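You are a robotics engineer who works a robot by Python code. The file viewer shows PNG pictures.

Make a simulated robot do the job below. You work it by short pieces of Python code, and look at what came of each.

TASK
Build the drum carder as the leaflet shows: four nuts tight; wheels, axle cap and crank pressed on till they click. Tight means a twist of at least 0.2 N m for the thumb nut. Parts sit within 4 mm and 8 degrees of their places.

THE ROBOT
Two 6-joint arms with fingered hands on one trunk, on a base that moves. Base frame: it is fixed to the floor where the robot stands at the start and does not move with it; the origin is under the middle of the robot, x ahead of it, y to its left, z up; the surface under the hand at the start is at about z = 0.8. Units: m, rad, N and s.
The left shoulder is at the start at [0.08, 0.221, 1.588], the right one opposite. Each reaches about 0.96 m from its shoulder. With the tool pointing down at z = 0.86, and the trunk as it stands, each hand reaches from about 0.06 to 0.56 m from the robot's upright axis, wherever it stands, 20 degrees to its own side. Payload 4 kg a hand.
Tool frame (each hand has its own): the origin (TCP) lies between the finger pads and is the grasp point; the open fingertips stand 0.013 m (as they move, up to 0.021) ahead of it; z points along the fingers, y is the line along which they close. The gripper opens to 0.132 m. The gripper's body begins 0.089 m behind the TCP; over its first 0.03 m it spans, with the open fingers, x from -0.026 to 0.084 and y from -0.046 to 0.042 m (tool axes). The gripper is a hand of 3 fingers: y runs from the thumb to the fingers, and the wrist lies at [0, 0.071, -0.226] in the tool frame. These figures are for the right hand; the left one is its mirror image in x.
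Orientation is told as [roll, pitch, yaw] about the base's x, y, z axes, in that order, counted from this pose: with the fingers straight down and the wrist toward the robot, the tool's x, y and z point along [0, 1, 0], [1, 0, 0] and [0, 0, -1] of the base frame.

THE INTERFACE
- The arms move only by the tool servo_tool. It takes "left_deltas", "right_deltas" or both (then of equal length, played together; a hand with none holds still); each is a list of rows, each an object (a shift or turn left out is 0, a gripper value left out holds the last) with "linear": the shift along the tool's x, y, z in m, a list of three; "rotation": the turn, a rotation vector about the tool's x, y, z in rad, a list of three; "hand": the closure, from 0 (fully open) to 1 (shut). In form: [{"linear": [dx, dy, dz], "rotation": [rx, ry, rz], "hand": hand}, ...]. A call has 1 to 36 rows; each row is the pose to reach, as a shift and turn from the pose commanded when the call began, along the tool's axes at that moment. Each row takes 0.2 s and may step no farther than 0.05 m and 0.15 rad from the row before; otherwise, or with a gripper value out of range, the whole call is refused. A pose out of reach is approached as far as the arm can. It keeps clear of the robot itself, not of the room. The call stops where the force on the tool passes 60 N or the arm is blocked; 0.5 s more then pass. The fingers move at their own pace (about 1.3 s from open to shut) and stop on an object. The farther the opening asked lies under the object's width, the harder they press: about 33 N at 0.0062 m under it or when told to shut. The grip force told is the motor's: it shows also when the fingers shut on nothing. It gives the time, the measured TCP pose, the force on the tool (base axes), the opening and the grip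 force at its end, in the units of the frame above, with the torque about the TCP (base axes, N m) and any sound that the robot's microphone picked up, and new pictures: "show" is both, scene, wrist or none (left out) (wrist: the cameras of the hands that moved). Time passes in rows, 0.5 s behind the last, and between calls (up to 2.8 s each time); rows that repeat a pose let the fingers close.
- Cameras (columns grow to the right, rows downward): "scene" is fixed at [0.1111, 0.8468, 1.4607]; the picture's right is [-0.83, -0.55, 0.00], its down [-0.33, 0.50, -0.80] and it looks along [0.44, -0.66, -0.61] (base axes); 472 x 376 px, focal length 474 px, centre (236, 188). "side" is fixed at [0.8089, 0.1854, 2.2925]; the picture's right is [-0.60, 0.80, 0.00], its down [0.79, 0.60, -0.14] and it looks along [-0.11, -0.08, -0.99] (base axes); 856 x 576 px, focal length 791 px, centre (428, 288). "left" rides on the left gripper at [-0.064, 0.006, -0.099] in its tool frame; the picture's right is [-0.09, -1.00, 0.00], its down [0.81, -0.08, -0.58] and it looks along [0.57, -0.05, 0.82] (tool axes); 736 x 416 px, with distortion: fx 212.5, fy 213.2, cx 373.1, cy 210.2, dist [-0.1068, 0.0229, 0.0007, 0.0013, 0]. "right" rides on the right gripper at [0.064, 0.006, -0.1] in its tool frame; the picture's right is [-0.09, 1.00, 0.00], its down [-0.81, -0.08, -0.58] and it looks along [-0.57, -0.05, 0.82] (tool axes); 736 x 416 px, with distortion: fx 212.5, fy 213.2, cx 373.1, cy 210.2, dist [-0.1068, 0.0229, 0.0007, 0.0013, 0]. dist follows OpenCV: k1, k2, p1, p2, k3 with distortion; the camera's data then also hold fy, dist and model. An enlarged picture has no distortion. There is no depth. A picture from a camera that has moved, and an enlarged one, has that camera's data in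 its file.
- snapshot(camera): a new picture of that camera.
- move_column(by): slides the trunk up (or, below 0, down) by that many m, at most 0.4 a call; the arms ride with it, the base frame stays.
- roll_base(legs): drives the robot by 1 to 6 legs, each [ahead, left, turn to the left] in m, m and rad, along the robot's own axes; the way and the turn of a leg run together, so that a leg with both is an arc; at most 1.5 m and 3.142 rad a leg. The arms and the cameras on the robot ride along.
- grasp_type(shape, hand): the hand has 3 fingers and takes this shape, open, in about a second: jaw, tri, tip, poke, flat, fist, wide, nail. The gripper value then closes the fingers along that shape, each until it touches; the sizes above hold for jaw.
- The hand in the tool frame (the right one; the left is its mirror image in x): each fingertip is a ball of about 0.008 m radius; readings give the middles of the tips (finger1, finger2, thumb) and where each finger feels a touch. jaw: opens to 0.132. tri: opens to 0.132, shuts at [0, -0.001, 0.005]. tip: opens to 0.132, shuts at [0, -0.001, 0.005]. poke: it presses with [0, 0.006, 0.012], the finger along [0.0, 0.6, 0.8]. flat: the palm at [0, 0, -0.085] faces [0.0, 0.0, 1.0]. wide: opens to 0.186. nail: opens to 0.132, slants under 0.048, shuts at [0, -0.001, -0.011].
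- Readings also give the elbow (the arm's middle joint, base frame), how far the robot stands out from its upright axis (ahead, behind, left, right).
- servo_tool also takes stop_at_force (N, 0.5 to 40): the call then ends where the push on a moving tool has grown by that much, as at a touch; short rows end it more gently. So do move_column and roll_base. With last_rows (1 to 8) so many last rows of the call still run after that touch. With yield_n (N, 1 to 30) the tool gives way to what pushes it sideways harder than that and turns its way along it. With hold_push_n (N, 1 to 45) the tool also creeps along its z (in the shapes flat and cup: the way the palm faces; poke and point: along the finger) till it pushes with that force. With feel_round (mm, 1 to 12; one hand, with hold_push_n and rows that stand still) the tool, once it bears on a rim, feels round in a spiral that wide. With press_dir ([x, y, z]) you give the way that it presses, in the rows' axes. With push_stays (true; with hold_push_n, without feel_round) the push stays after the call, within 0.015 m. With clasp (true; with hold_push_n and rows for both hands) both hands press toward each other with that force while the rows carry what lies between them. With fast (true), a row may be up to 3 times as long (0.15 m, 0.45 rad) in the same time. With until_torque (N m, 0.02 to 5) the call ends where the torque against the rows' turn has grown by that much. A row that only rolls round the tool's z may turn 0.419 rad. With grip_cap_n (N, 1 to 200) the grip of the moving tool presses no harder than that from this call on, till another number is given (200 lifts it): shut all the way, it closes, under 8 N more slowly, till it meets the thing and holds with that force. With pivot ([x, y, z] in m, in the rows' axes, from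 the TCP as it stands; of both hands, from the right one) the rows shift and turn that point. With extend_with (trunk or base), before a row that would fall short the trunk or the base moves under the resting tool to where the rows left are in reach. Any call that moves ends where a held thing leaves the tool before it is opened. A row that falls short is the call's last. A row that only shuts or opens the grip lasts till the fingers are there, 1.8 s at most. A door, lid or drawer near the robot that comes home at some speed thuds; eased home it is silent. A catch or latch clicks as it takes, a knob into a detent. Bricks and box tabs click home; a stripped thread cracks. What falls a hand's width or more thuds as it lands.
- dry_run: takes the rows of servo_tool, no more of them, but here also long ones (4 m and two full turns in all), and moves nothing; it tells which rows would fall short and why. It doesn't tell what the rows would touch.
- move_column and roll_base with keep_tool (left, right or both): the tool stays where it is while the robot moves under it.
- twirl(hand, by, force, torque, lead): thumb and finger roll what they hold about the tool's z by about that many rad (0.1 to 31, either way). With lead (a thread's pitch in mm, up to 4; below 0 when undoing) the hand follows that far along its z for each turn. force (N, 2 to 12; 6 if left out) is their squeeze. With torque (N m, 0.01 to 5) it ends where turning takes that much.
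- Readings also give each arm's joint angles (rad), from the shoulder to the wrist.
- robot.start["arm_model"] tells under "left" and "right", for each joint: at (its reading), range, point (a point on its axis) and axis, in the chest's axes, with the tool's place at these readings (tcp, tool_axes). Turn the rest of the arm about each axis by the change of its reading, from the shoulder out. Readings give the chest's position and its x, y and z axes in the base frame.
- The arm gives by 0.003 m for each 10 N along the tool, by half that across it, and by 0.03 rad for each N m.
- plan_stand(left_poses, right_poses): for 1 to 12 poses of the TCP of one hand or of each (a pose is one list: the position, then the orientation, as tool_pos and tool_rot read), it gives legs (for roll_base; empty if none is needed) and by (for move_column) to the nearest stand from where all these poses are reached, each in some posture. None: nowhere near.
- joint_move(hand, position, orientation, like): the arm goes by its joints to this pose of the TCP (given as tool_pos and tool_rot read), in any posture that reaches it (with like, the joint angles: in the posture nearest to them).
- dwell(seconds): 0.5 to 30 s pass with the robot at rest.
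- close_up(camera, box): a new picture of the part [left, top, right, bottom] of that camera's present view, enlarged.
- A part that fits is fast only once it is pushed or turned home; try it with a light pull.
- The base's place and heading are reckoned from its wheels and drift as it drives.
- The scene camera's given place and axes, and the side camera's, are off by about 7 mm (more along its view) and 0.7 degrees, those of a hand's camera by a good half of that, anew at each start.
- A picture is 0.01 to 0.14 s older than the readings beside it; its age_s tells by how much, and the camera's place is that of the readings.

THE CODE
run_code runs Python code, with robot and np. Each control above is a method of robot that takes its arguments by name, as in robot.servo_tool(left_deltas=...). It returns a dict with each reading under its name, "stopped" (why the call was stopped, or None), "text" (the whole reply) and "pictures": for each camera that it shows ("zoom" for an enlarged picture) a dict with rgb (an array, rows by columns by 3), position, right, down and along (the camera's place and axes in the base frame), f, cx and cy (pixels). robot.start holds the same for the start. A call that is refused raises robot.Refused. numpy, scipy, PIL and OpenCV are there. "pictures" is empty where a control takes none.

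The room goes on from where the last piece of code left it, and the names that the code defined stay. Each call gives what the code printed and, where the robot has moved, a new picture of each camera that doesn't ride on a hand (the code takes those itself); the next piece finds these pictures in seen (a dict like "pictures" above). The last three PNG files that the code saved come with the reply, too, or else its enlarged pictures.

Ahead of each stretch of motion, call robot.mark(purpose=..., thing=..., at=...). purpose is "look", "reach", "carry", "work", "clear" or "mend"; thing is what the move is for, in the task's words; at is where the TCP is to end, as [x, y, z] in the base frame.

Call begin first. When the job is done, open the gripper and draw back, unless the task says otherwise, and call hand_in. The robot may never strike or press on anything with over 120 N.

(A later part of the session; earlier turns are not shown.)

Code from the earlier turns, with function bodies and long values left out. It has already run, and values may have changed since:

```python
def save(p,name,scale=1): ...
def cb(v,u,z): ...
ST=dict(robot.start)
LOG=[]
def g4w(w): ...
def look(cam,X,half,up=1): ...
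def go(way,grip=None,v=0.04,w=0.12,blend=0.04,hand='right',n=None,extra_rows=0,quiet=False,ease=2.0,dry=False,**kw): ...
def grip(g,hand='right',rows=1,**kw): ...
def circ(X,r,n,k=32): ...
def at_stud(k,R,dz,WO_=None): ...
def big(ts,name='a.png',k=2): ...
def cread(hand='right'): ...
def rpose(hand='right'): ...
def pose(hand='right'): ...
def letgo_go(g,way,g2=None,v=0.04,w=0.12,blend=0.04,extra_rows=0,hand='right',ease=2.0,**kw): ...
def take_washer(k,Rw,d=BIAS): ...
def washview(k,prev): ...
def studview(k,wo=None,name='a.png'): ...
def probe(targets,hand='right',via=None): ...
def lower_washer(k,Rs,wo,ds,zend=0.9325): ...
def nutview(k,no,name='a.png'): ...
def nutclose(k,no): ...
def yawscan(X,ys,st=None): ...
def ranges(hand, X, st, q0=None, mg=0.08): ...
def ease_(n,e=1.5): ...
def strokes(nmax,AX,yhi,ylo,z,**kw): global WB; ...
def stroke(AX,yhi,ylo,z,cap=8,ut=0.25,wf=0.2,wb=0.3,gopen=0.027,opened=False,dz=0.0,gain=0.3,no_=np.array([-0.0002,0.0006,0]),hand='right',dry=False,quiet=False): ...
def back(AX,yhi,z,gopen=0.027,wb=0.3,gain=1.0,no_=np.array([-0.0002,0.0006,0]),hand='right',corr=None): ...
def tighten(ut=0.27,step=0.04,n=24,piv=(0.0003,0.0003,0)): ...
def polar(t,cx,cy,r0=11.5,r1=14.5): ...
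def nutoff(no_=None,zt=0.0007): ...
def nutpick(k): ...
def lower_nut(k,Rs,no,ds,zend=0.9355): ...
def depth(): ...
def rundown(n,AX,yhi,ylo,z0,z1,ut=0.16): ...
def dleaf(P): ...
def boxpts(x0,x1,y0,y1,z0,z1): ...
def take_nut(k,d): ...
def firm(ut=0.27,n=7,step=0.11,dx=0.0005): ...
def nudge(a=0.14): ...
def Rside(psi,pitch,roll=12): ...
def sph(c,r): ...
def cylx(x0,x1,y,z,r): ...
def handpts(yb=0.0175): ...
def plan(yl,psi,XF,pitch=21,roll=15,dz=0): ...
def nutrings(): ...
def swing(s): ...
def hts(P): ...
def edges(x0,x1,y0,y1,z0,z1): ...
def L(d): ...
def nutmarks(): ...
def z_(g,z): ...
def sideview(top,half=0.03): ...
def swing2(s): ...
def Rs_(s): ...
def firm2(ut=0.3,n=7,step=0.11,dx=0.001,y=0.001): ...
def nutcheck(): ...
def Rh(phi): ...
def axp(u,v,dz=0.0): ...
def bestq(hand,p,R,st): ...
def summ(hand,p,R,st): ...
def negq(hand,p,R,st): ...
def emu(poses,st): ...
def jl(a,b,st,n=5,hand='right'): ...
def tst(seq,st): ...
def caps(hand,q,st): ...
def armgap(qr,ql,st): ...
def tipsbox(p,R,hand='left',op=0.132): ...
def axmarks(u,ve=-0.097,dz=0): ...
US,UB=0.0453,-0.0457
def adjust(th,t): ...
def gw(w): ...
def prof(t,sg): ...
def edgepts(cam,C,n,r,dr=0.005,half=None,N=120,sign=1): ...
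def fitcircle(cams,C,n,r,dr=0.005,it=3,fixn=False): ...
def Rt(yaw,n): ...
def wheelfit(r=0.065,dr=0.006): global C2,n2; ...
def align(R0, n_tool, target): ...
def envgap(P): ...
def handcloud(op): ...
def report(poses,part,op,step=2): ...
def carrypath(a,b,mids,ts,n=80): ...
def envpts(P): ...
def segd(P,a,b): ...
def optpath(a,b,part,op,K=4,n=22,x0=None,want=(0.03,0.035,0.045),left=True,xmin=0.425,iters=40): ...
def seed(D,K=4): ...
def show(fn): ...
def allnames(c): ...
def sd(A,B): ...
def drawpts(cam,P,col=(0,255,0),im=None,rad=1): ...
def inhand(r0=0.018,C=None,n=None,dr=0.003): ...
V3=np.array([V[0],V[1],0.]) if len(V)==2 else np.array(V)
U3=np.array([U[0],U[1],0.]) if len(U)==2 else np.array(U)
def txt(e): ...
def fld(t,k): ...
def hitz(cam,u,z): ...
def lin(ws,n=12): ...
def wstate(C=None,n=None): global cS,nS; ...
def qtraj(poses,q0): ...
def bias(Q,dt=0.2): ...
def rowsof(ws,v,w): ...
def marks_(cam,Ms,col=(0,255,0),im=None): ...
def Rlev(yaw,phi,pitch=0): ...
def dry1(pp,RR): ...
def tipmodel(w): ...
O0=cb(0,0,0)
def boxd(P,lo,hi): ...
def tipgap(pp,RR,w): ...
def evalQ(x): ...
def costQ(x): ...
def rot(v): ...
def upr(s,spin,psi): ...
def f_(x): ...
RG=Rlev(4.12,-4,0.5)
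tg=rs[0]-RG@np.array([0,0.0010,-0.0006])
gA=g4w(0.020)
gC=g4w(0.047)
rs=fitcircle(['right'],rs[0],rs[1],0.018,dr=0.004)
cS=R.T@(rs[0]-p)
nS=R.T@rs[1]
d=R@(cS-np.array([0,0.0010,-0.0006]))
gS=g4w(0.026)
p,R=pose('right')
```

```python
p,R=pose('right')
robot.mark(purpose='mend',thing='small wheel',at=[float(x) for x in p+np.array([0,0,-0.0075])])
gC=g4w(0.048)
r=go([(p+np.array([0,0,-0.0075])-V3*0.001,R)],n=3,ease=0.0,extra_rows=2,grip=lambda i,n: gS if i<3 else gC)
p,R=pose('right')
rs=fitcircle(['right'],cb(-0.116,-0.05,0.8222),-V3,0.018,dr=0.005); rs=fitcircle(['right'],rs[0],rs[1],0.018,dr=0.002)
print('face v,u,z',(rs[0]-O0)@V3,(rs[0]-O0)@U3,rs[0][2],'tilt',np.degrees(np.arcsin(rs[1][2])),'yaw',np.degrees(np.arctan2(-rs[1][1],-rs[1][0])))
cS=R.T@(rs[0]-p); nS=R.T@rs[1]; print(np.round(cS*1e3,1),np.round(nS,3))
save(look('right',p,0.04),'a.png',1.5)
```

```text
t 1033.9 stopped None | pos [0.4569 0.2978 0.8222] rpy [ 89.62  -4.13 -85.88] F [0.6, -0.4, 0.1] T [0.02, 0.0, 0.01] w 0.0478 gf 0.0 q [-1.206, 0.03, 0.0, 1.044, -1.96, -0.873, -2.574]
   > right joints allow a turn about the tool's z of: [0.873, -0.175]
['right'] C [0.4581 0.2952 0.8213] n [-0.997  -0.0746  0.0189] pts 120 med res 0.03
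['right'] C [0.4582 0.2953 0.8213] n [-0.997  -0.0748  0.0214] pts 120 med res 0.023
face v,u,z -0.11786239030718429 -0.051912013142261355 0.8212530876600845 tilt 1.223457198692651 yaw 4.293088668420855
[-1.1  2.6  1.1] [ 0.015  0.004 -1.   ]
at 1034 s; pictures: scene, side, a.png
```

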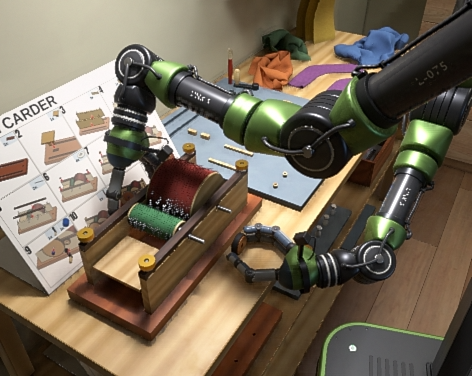

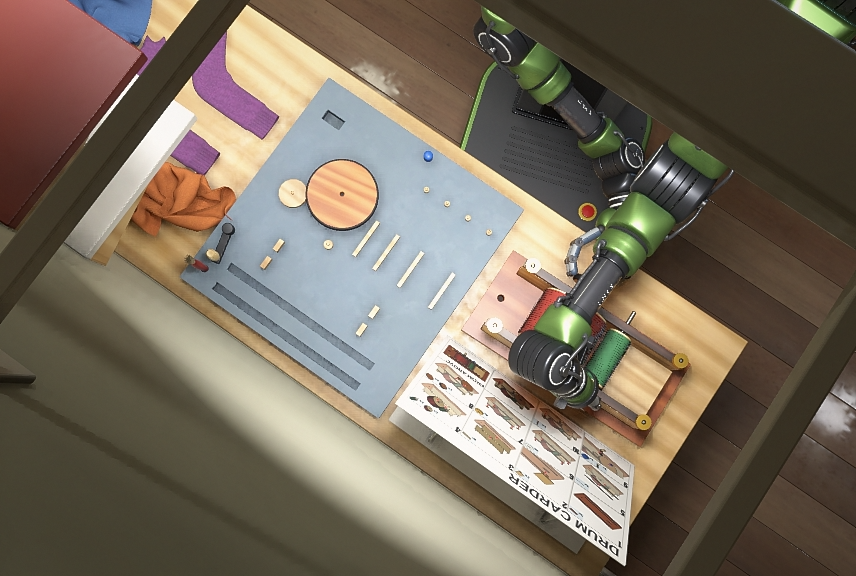

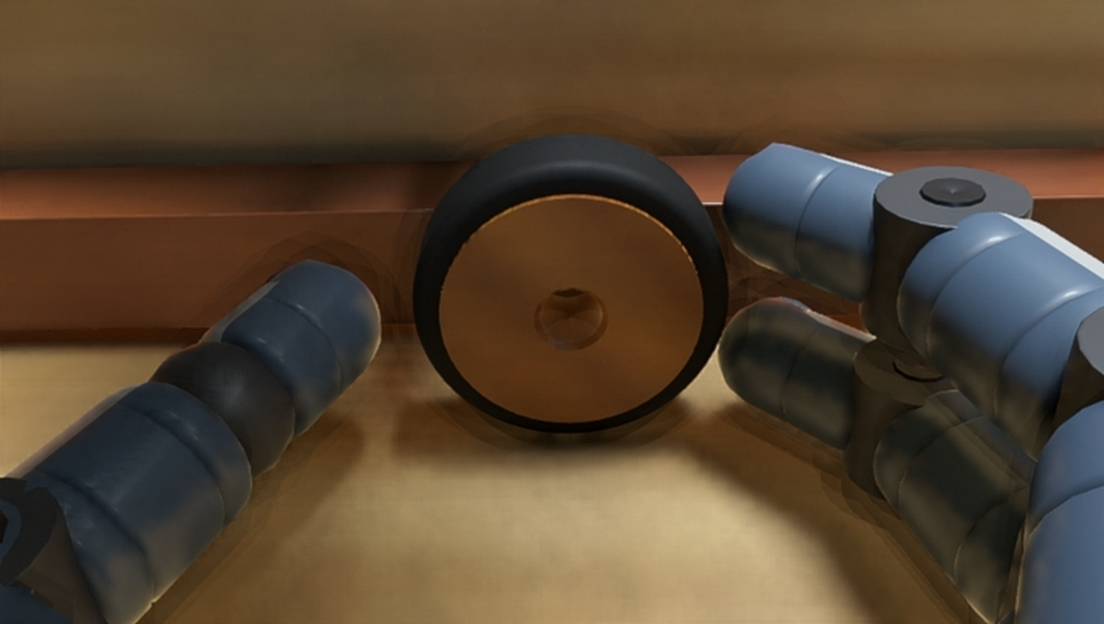

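```python
d=R@(cS-np.array([0,0.0010,-0.0036]))
r=go([(p+d,R)],n=3,extra_rows=1,grip=g4w(0.044))
p,R=pose('right'); wstate(R.T@(rs[0]-p),nS)
if np.abs(cS*1e3-np.array([0,1.0,-3.6])).max()<1.0:
    gS=g4w(0.024); r=grip(gS,grip_cap_n=3); wstate()
save(look('right',p,0.035),'a.png',1.5)
```

```text
t 1035.0 stopped None | pos [0.4617 0.2968 0.8216] rpy [ 89.58  -4.14 -85.96] F [-0.9, 1.0, 0.1] T [0.0, 0.01, 0.03] w 0.0434 gf 0.1 q [-1.192, 0.03, 0.0, 1.04, -1.974, -0.862, -2.564]
   > right joints allow a turn about the tool's z of: [0.873, -0.175]
['right'] C [0.4582 0.2952 0.8217] n [-0.997  -0.0746  0.0198] pts 120 med res 0.028
  wheel in tool mm [-0.01  1.37 -3.65] n [ 0.012  0.006 -1.   ] gf 0.1 tips [[11.7, 30.1, 4.4], [-11.3, 30.7, 5.0], [0.3, -30.9, 3.9]]
t 1035.8 stopped None | pos [0.4616 0.297  0.8215] rpy [ 89.56  -4.14 -85.94] F [-0.1, 1.3, 0.1] T [0.0, 0.0, 0.01] w 0.0383 gf 3.1 q [-1.192, 0.03, 0.0, 1.04, -1.974, -0.862, -2.564]
   > right_touch: [[0.0089, 0.0211, 0.0056], [-0.0086, 0.0201, 0.0053], [0.0008, -0.0209, 0.0042]]
   > right joints allow a turn about the tool's z of: [0.873, -0.175]
   tips [[0.0118, 0.0268, 0.0049], [-0.0119, 0.027, 0.005], [0.0001, -0.0283, 0.0039]]
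['right'] C [0.458  0.2959 0.8217] n [-0.997  -0.0745  0.02  ] pts 120 med res 0.025
  wheel in tool mm [ 0.15  0.8  -3.65] n [ 0.012  0.005 -1.   ] gf 3.1 tips [[11.8, 26.8, 4.9], [-11.9, 27.0, 5.0], [0.1, -28.3, 3.9]]
at 1036 s; pictures: scene, side, a.png
```

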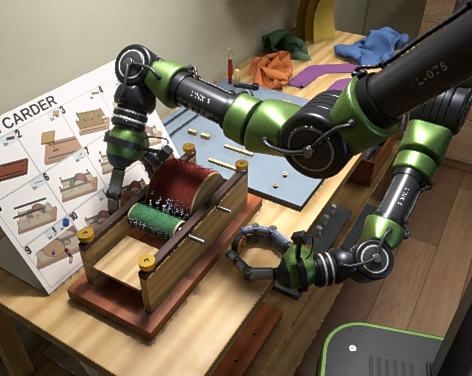

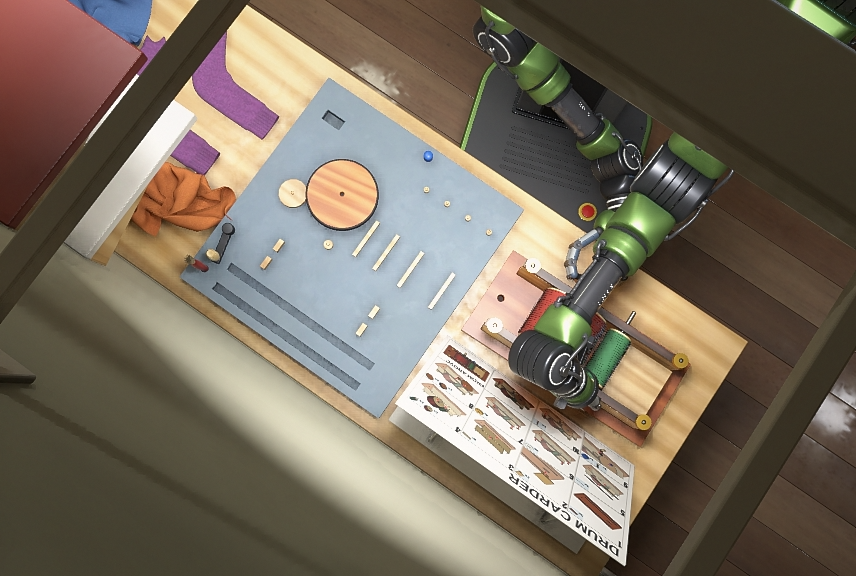

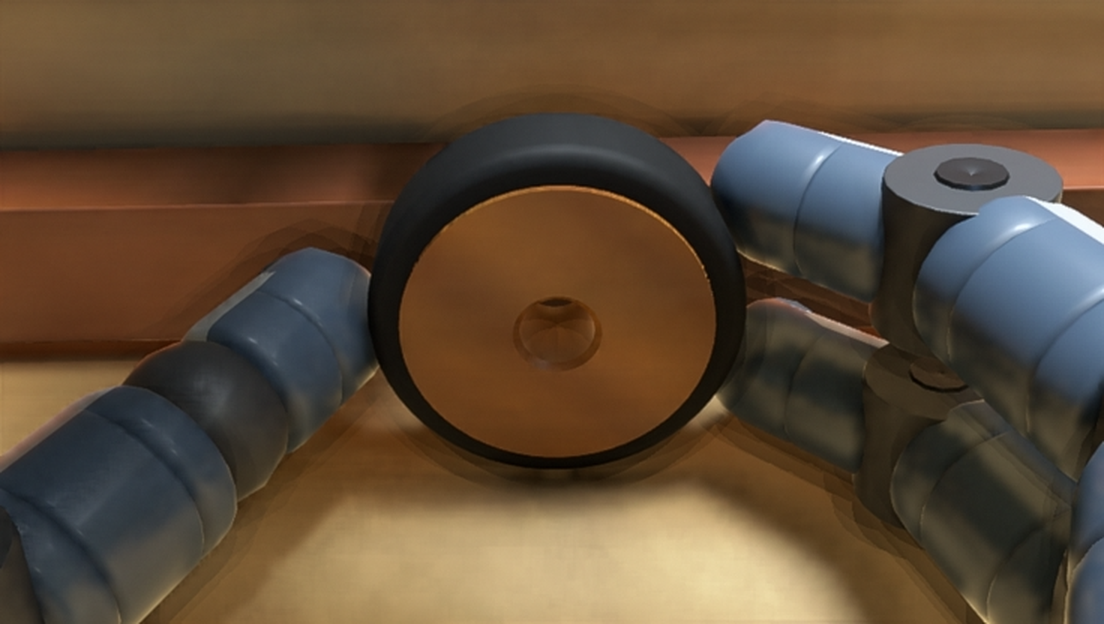

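```python
p,R=pose('right')
robot.mark(purpose='carry',thing='small wheel',at=[float(x) for x in axp(UB,-0.112)])
r=go([(p+np.array([0,0,0.022])+U3*0.002,R)],n=3)
wstate()
p,R=pose('right'); print((p-O0)@V3,(p-O0)@U3,p[2])
save(look('right',p,0.035),'a.png',1.5)
```

```text
t 1036.9 stopped None | pos [0.4614 0.2986 0.8445] rpy [ 89.44  -4.1  -85.98] F [0.3, 0.2, -0.6] T [0.02, 0.03, 0.02] w 0.0383 gf 2.9 q [-1.192, -0.005, 0.0, 1.157, -1.906, -0.833, -2.663]
   > right_touch: [[0.0088, 0.0214, 0.0049], [-0.0091, 0.0212, 0.0051], [0.0002, -0.0207, 0.0036]]
   > right joints allow a turn about the tool's z of: [1.047, -0.175]
['right'] C [0.4578 0.2976 0.8447] n [-0.9967 -0.0741  0.0334] pts 120 med res 0.027
  wheel in tool mm [ 0.11  0.77 -3.64] n [ 0.023  0.006 -1.   ] gf 2.9 tips [[11.8, 26.8, 4.9], [-11.9, 27.0, 5.0], [0.1, -28.3, 3.9]]
-0.11444818231019326 -0.04879969452455008 0.8444929101508849
at 1037 s; pictures: scene, side, a.png
```

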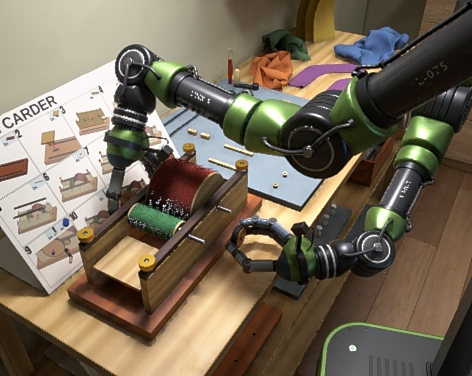

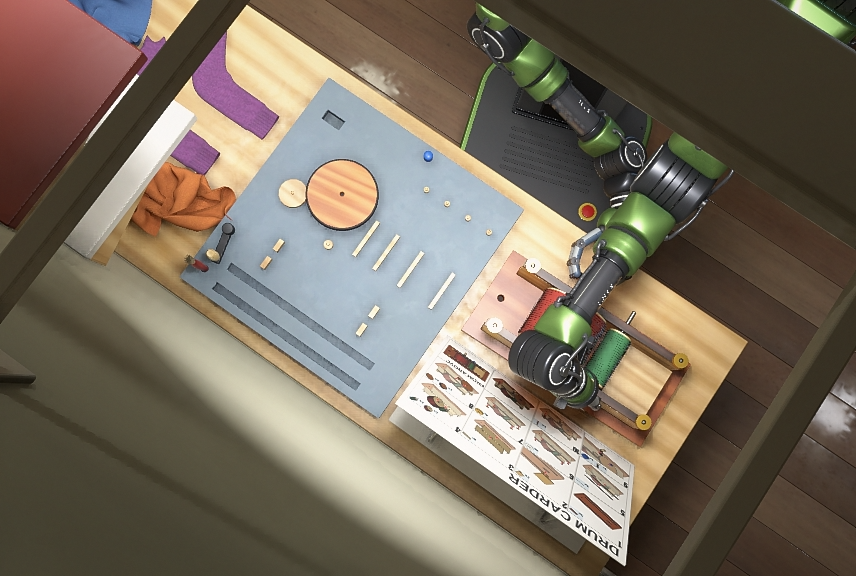

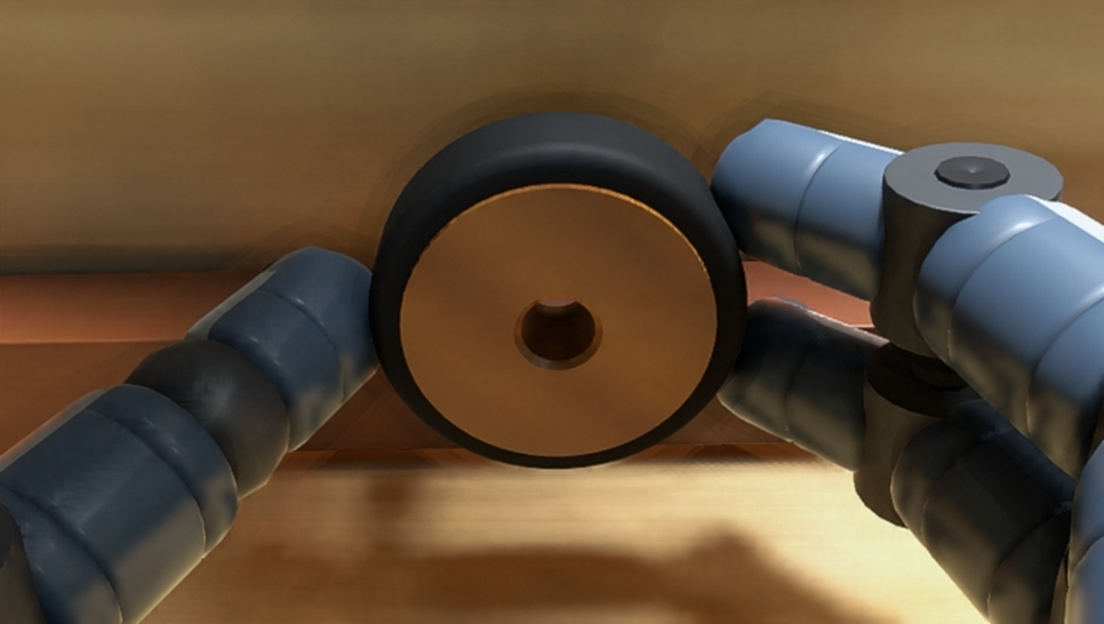

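```python
p,R=pose('right')
RA=Rlev(4.12,-3,-0.3)
tg=cb(-0.1175,UB,0.875)-RA@cS
r=go([(tg,RA)],n=4)
wstate()
p,R=pose('right'); print((p-O0)@V3,(p-O0)@U3,p[2])
ims=[]; ZZ=[]
for u in (UB,US):
    Z=look('right',axp(u,-0.09),0.012); ZZ.append(Z); ims.append(marks_(Z,[circ(axp(u,-0.0975),0.0025,V3,12),circ(axp(u,-0.096),0.004,V3,16),circ(axp(u,-0.0705),0.004,V3,12)]))
save(np.hstack(ims),'a.png')
Zs=look('scene',axp(UB,-0.1)-np.array([0,0,0.01]),0.035); save(marks_(Zs,[circ(axp(UB,-0.0975),0.0025,V3,12),circ(p+R@cS,0.018,R@nS,24)]),'b.png',1.5)
```

```text
t 1038.1 stopped None | pos [0.4612 0.3022 0.8729] rpy [ 90.29  -3.02 -85.92] F [1.1, 0.6, 0.3] T [0.02, 0.03, -0.01] w 0.0383 gf 3.4 q [-1.192, -0.033, 0.0, 1.272, -1.855, -0.817, -2.752]
   > right_touch: [[0.0096, 0.0211, 0.0051], [-0.0094, 0.0208, 0.0053], [0.0005, -0.0211, 0.0044]]
   > right joints allow a turn about the tool's z of: [1.571, 0.0]
['right'] C [0.4576 0.3011 0.8731] n [-0.9968 -0.0779  0.0158] pts 120 med res 0.032
  wheel in tool mm [ 0.13  0.81 -3.67] n [ 0.02   0.008 -1.   ] gf 3.4 tips [[11.8, 26.8, 4.9], [-11.9, 27.0, 5.0], [0.1, -28.3, 3.9]]
-0.11437421167272396 -0.04524534964172217 0.8728932958140039
at 1038 s; pictures: scene, side, a.png, b.png
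```

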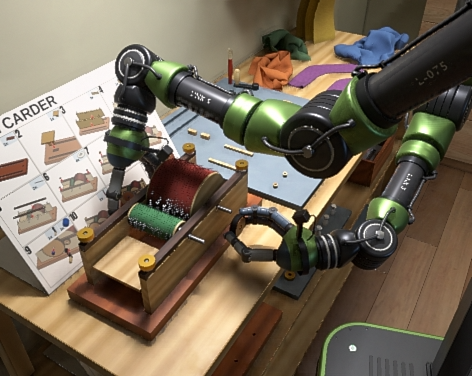

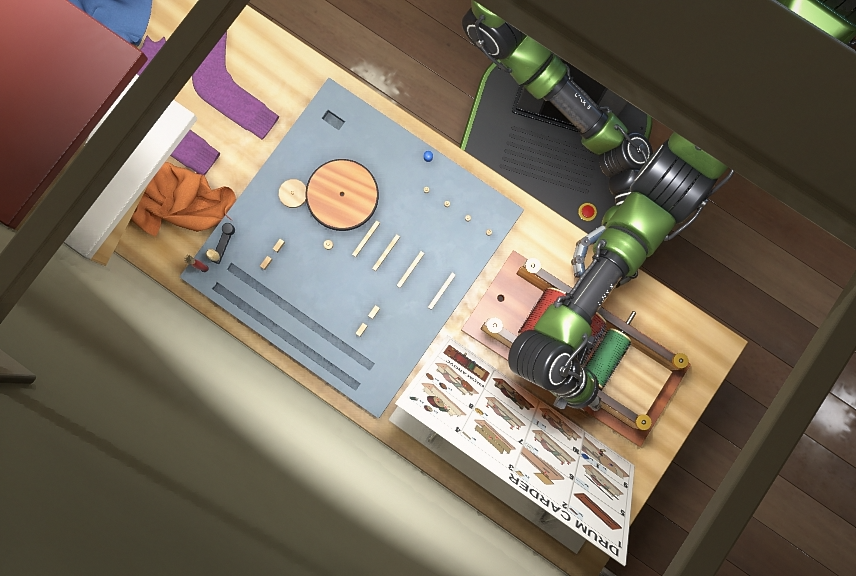

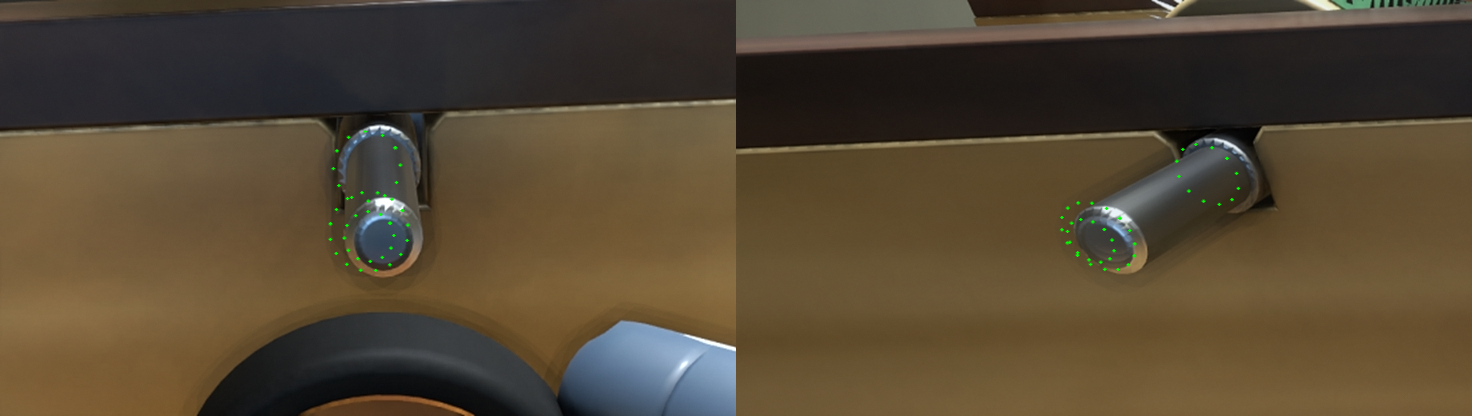

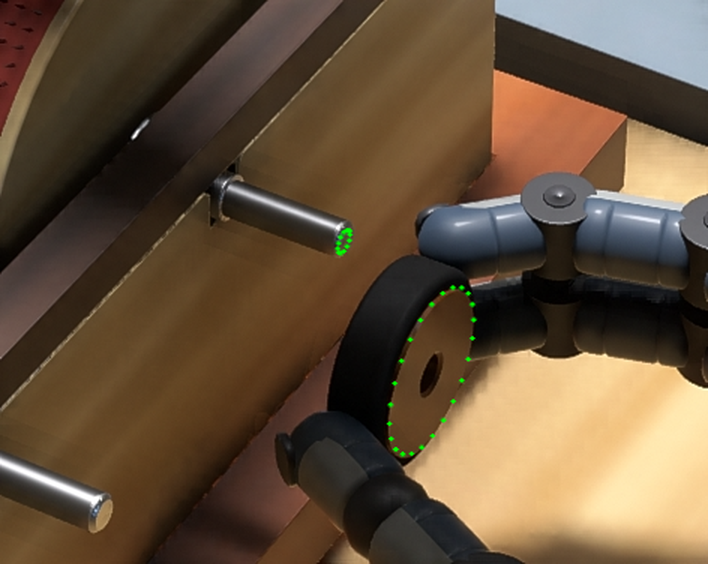

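```python
def hitv(cam,u,v):
    d=np.array(cam['along'])+(u[0]-cam['cx'])/cam['f']*np.array(cam['right'])+(u[1]-cam['cy'])/cam.get('fy',cam['f'])*np.array(cam['down'])
    o=np.array(cam['position']); return o+d*(v-(o-O0)@V3)/(d@V3)
tipB=hitv(ZZ[0],(383,241),-0.0975); tipS=hitv(ZZ[1],(1103-736,240),-0.0975)
print((tipB-O0)@U3,tipB[2],(tipS-O0)@U3,tipS[2])
p,R=pose('right')
back=p+R@(cS-nS*0.013)
d=tipB-back; d-= (d@V3)*V3; print('move',d)
RA2=Rlev(4.12,-2,-0.6)
r=go([(p+d+V3*0.002+(R-RA2)@(cS-nS*0.013),RA2)],n=4)
wstate()
p,R=pose('right'); back=p+R@(cS-nS*0.013)
Z=look('right',axp(US,-0.09),0.012); save(marks_(Z,[circ(tipS,0.0025,V3,12),circ(tipS+V3*0.0015,0.004,V3,16)]),'a.png')
Zs=look('scene',axp(UB,-0.1),0.03); save(marks_(Zs,[circ(axp(UB,-0.0975),0.0025,V3,12),circ(axp(UB,(p+R@cS-O0)@V3),0.018,V3,24),circ(axp(UB,(p+R@cS-O0)@V3),0.005,V3,12)]),'b.png',1.5)
print('back-tip',np.round(((back-tipB)@V3,(back-tipB)@U3,(back-tipB)[2]),4))
```

```text
-0.047134836915765206 0.8987587807575954 0.043814842741101215 0.8993078593251548
move [ 8.39178375e-05 -1.16424595e-03  2.59125742e-02]
t 1039.3 stopped None | pos [0.463  0.3032 0.8978] rpy [ 90.54  -1.92 -85.93] F [0.2, 0.2, 0.6] T [0.01, 0.02, 0.0] w 0.0383 gf 3.1 q [-1.187, -0.061, 0.0, 1.377, -1.808, -0.798, -2.827]
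   > right_touch: [[0.0092, 0.0212, 0.0048], [-0.0091, 0.0211, 0.0054], [0.0001, -0.0205, 0.0032]]
   > right joints allow a turn about the tool's z of: [1.745, 0.0]
['right'] C [0.4593 0.3021 0.8979] n [-0.9968 -0.0791  0.0106] pts 120 med res 0.029
  wheel in tool mm [ 0.14  0.82 -3.7 ] n [ 0.02   0.009 -1.   ] gf 3.1 tips [[11.8, 26.8, 4.9], [-11.9, 27.0, 5.0], [0.1, -28.3, 3.9]]
back-tip [-0.0057  0.0021 -0.001 ]
at 1039 s; pictures: scene, side, a.png, b.png
```

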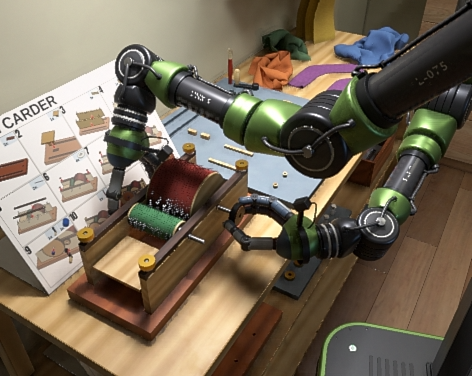

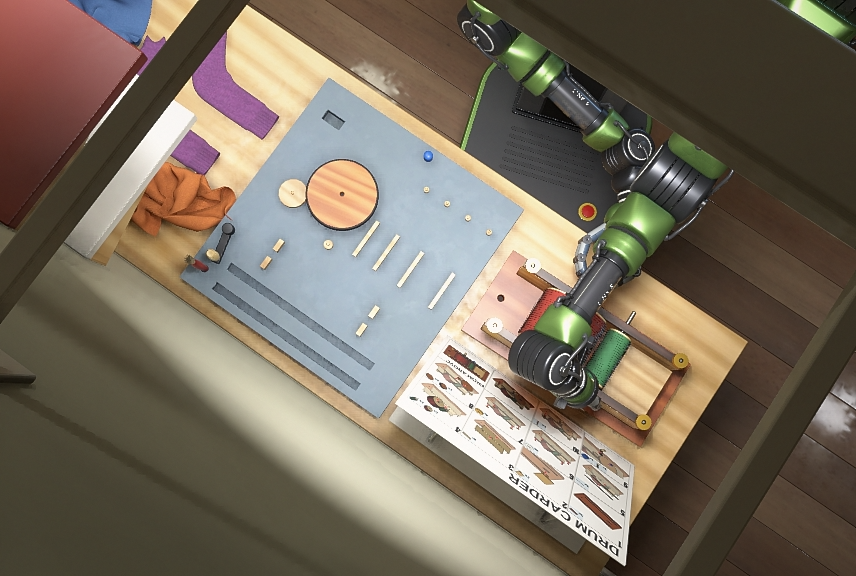

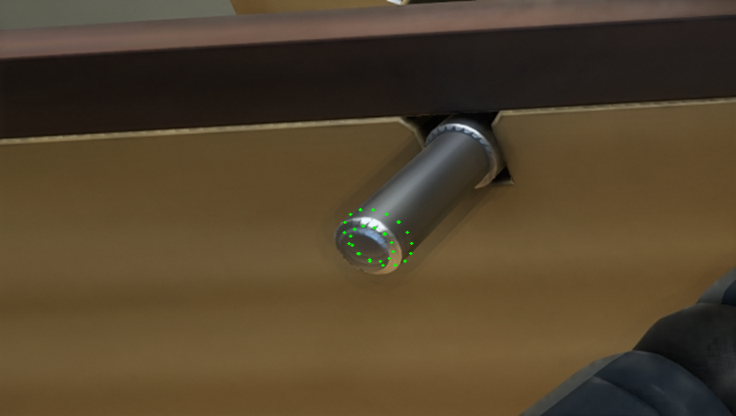

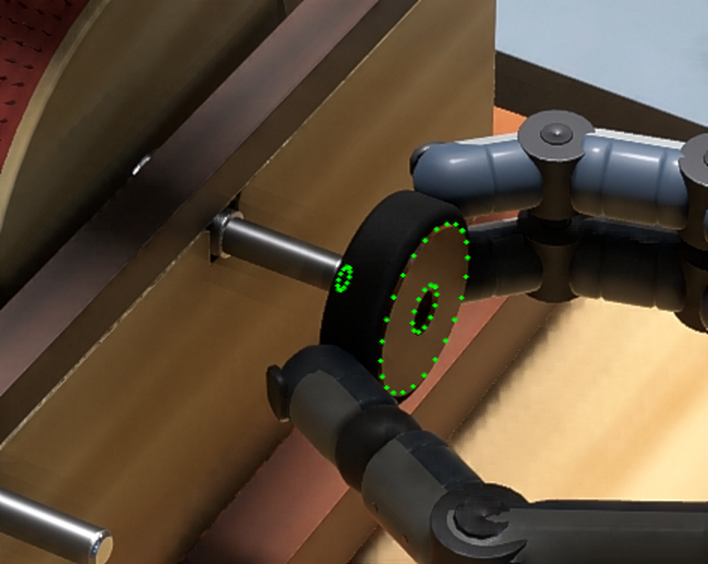

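```python
p,R=pose('right')
robot.mark(purpose='work',thing='small wheel',at=[float(x) for x in axp(UB,-0.086)])
d=-U3*0.0010+np.array([0,0,0.0009])
v0=(p-O0)@V3
r=go([(p+d+V3*0.003,R),(p+d+V3*(-0.0855-v0),R)],v=0.004,ease=0.0,blend=0.0,stop_at_force=3.0)
p,R=pose('right'); print((p-O0)@V3,(p-O0)@U3,p[2])
wstate()
save(look('right',p,0.035),'a.png',1.5); save(look('scene',axp(UB,-0.09),0.03),'b.png',1.5)
```

```text
IK: lim margin 0.18, maxstep 0.01, end q [-1.1  -0.06  0.    1.37 -1.85 -0.72 -2.79] min|q6| 0.72
t 1041.4 stopped stopped in row 8 (right hand): the force on the tool changed by as much as was asked; the commanded pose now lies on the row's line, as far along as the tool got | pos [0.4832 0.3022 0.9006] rpy [ 90.6   -1.97 -85.96] F [-1.8, -0.5, 0.7] T [0.02, 0.02, 0.03] w 0.0331 gf 2.8 q [-1.129, -0.059, 0.0, 1.377, -1.834, -0.742, -2.813]
   > right joints allow a turn about the tool's z of: [1.745, 0.0]
   > stopped in row 8 (right hand): the force on the tool changed by as much as was asked; the commanded pose now lies on the row's line, as far along as the tool got
-0.092455229618413 -0.04680070802292834 0.9005809407610548
['right'] C [0.4928 0.3035 0.8992] n [-0.9973 -0.0685  0.0274] pts 89 med res 0.021
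  wheel in tool mm [-1.47 -0.66  9.72] n [ 0.038 -0.001 -0.999] gf 2.8 tips [[12.3, 23.2, 4.8], [-11.4, 24.2, 4.6], [-0.2, -23.5, 3.3]]
at 1042 s; pictures: scene, side, a.png, b.png
```

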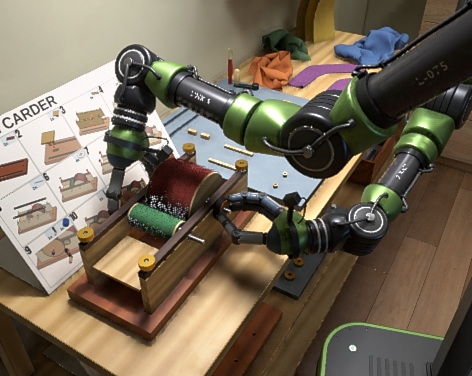

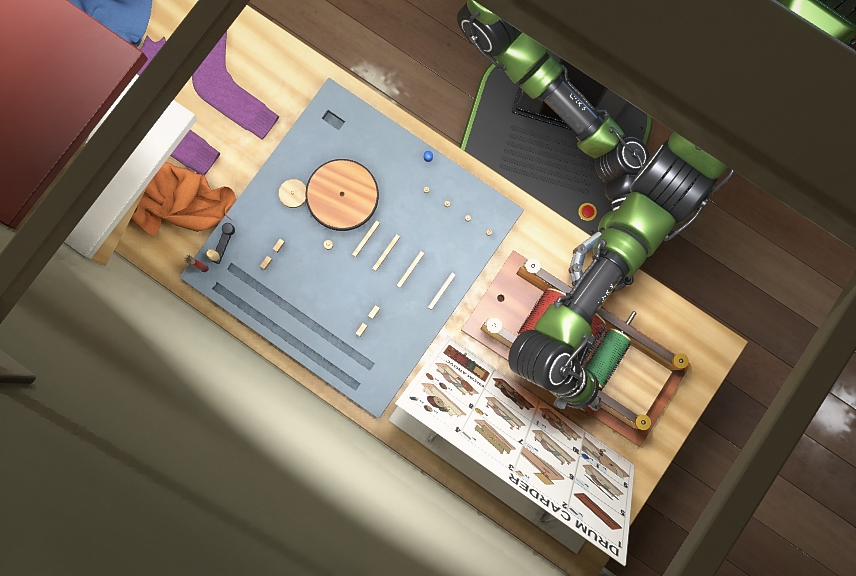

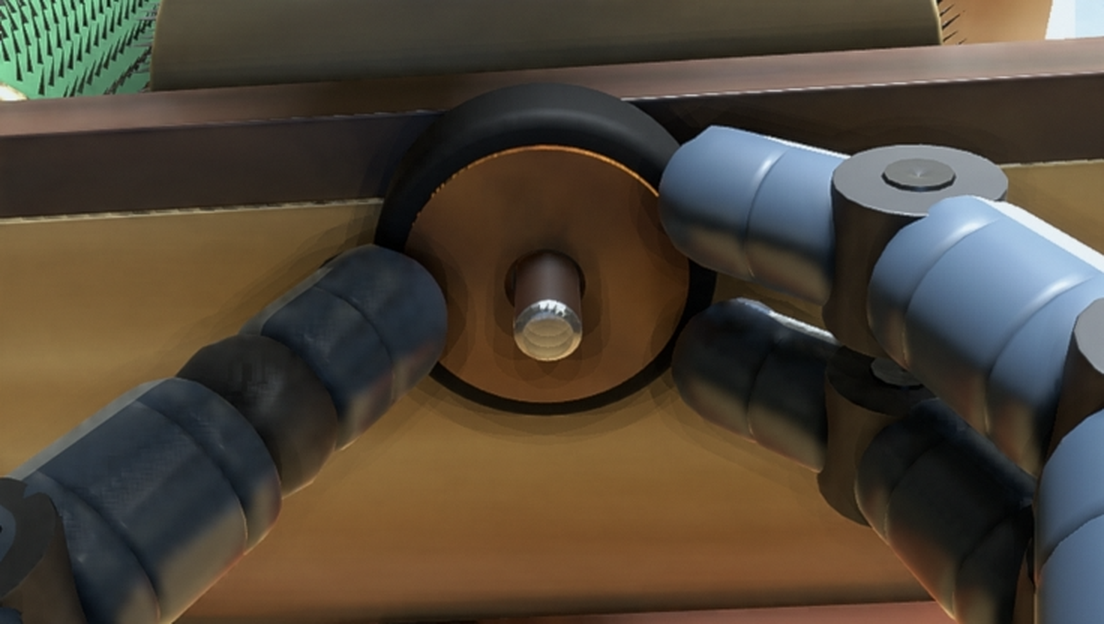

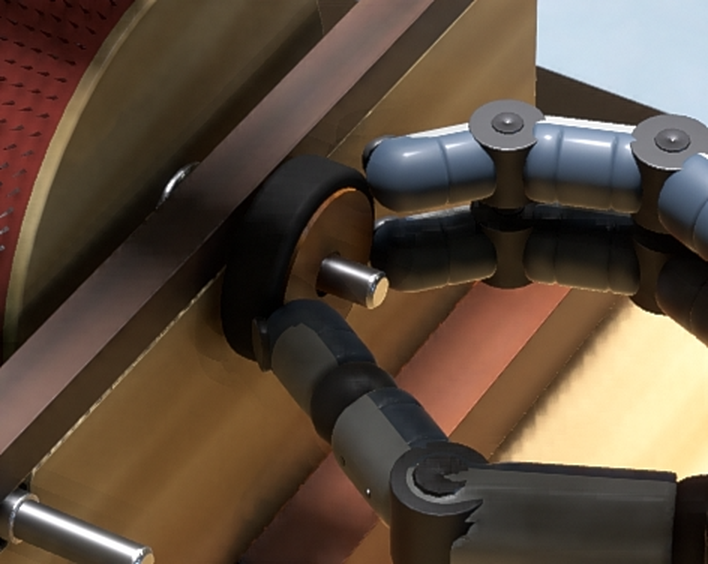

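```python
print(LOG[-1][LOG[-1].find('right_tool_pos'):]); print([l for l in LOG[-1].split('\n') if l.startswith('left_f')])
Z=look('right',axp(UB,-0.09),0.012); save(marks_(Z,[circ(axp(UB-0.0005,-0.0975),0.0025,V3,12),circ(axp(UB-0.0005,-0.096),0.004,V3,16)]),'a.png')
Zs=look('scene',axp(UB,-0.075),0.03); save(marks_(Zs,[circ(axp(UB,-0.0975),0.0025,V3,12),circ(axp(UB,-0.0835),0.018,V3,24)]),'b.png',1.5)
print([ (j,l) for j,t in enumerate(LOG) for l in t.split('\n') if l.startswith('heard')][-12:])
```

```text
right_tool_pos: [0.4861, 0.2968, 0.9014]
right_tool_rot: [1.579, -0.035, -1.511]
right_force: [-1.8, -0.5, 0.7]
right_torque: [0.02, 0.02, 0.03]
right_grip_width: 0.0331
right_gripper_force: 2.8
right_shape: tip
right_fingertips: [[0.0123, 0.0232, 0.0048], [-0.0114, 0.0242, 0.0046], [-0.0002, -0.0235, 0.0033]]
right_joint angles: [-1.129, -0.059, 0.0, 1.377, -1.834, -0.742, -2.813]
right_elbow: [0.2301, -0.1063, 1.0243]
right joints allow a turn about the tool's z of: [1.745, 0.0]
trunk travel left (down, up): [-0.653, 0.187]
robot x, y, heading: [0.0805, 0.0593, 0.344]
stands out: [0.689, 0.29, 0.313, 0.316]
chest position: [0.0814, 0.0597, 1.3991]
chest axes: [[0.9428, 0.3334, -0.0021], [-0.3334, 0.9428, 0.0], [0.0019, 0.0007, 1.0]]
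stopped in row 8 (right hand): the force on the tool changed by as much as was asked; the commanded pose now lies on the row's line, as far along as the tool got
['left_force: [0.7, 0.4, -0.8]', 'left_fingertips: [[-0.0119, 0.0741, 0.0054], [0.0122, 0.0745, 0.0059], [0.0, -0.0749, 0.0045]]']
[(98, 'heard: thud'), (207, 'heard: thud')]
at 1042 s; pictures: a.png, b.png
```

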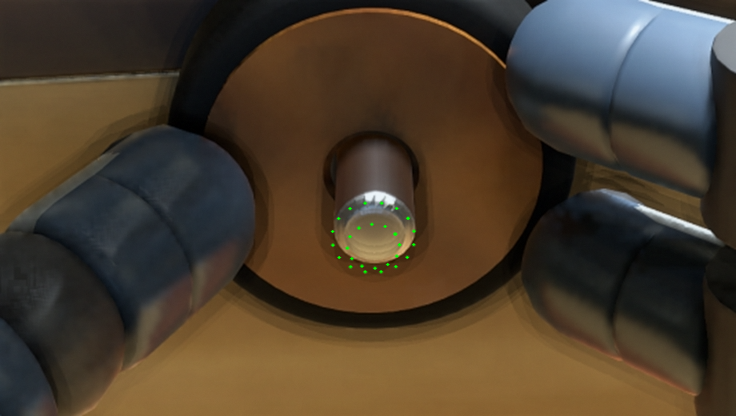

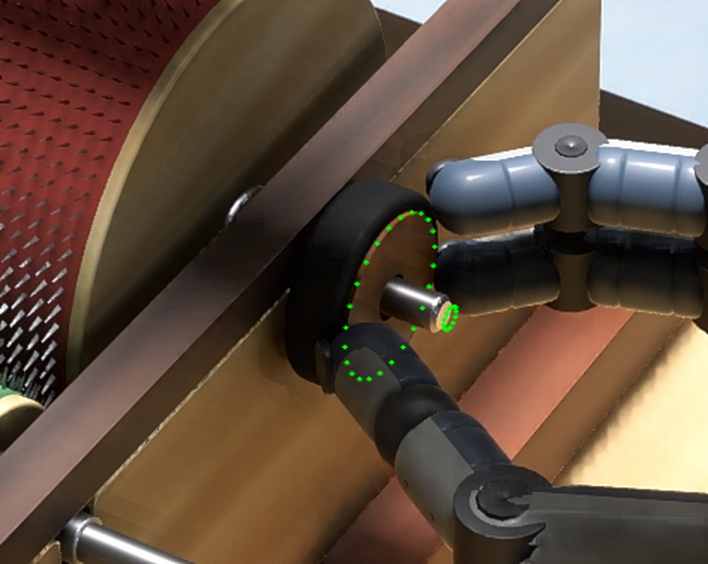

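```python
p,R=pose('right')
robot.mark(purpose='work',thing='small wheel',at=[float(x) for x in axp(UB,-0.095)])
ctr=R@np.array([-0.0012,-0.0008,0])
gP=g4w(0.012)
r=go([(p+ctr-V3*0.0075,R)],n=3,ease=0.0,extra_rows=2,grip=lambda i,n: gS if i<2 else gP,grip_cap_n=8)
p,R=pose('right'); print((p-O0)@V3,ST['right_fingertips'])
save(look('right',p,0.035),'a.png',1.5)
```

```text
t 1043.5 stopped stopped in row 5 (right hand): the held thing left the tool; the commanded pose is now the measured one | pos [0.4767 0.3037 0.8996] rpy [ 90.68  -1.81 -85.87] F [-2.1, 1.2, 1.0] T [-0.02, -0.02, 0.02] w 0.0136 gf 7.7 q [-1.147, -0.058, 0.0, 1.374, -1.829, -0.759, -2.815]
   > right joints allow a turn about the tool's z of: [1.745, 0.0]
   > stopped in row 5 (right hand): the held thing left the tool; the commanded pose is now the measured one
-0.09878203047301413 [[0.0126, 0.012, 0.0039], [-0.0122, 0.0121, 0.0039], [-0.0005, -0.0109, 0.0022]]
at 1044 s; pictures: scene, side, a.png
```

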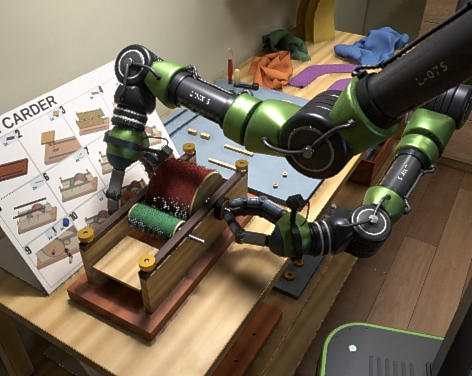

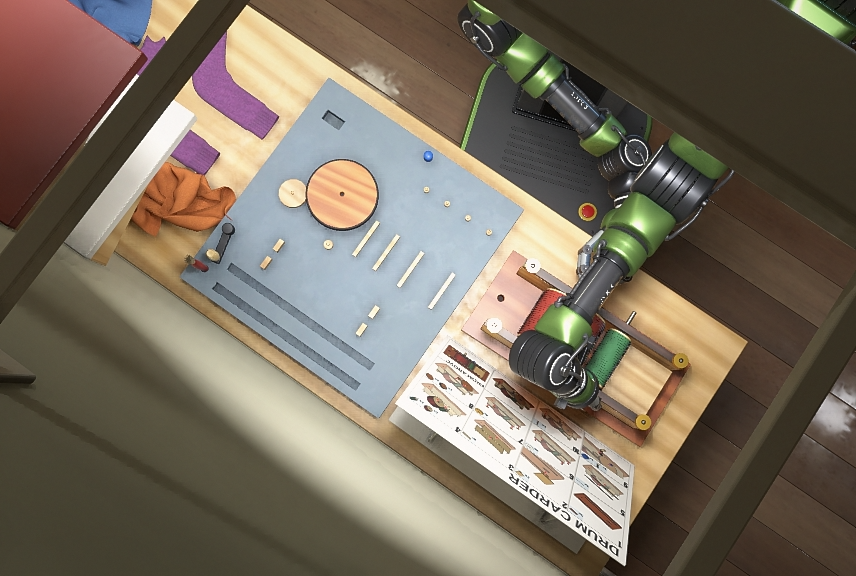

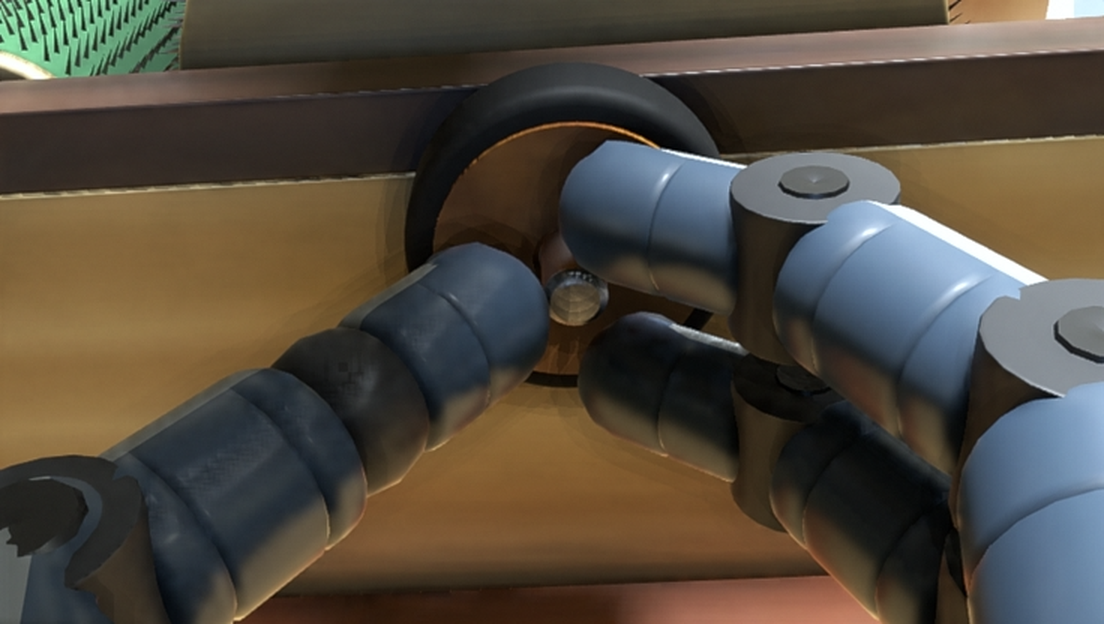

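```python
p,R=pose('right')
r=go([(p+V3*0.009-U3*0.001,R)],n=14,ease=0.0,grip=g4w(0.0135),stop_at_force=12)
p,R=pose('right'); print((p-O0)@V3,ST['right_fingertips'],'left F',ST['left_force'])
print([l for l in LOG[-1].split('\n') if l.startswith('heard')])
save(look('right',p,0.035),'a.png',1.5)
Zs=look('scene',axp(UB,-0.075),0.03); save(marks_(Zs,[circ(axp(UB,-0.0975),0.0025,V3,12),circ(axp(UB,-0.0835),0.018,V3,24)]),'b.png',1.5)
```

```text
IK: lim margin 0.19, maxstep 0.00, end q [-1.11 -0.06  0.    1.37 -1.85 -0.74 -2.8 ] min|q6| 0.74
t 1047.1 stopped stopped in row 13 (right hand): the force on the tool changed by as much as was asked; the commanded pose now lies on the row's line, as far along as the tool got | pos [0.4795 0.3023 0.9001] rpy [ 90.56  -2.06 -85.96] F [-1.9, 0.5, -0.1] T [0.01, -0.02, 0.01] w 0.0148 gf 0.0 q [-1.136, -0.059, 0.0, 1.377, -1.831, -0.749, -2.813]
   > right_touch: [-, [-0.0121, 0.0135, 0.0139], -]
   > right joints allow a turn about the tool's z of: [1.745, 0.0]
   > heard: snap
   > stopped in row 13 (right hand): the force on the tool changed by as much as was asked; the commanded pose now lies on the row's line, as far along as the tool got
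-0.09607103549693209 [[0.0115, 0.0158, 0.0048], [-0.0119, 0.0154, 0.0048], [-0.0004, -0.0164, 0.0039]] left F [0.0, -1.0, 0.7]
['heard: snap']
at 1048 s; pictures: scene, side, a.png, b.png
```

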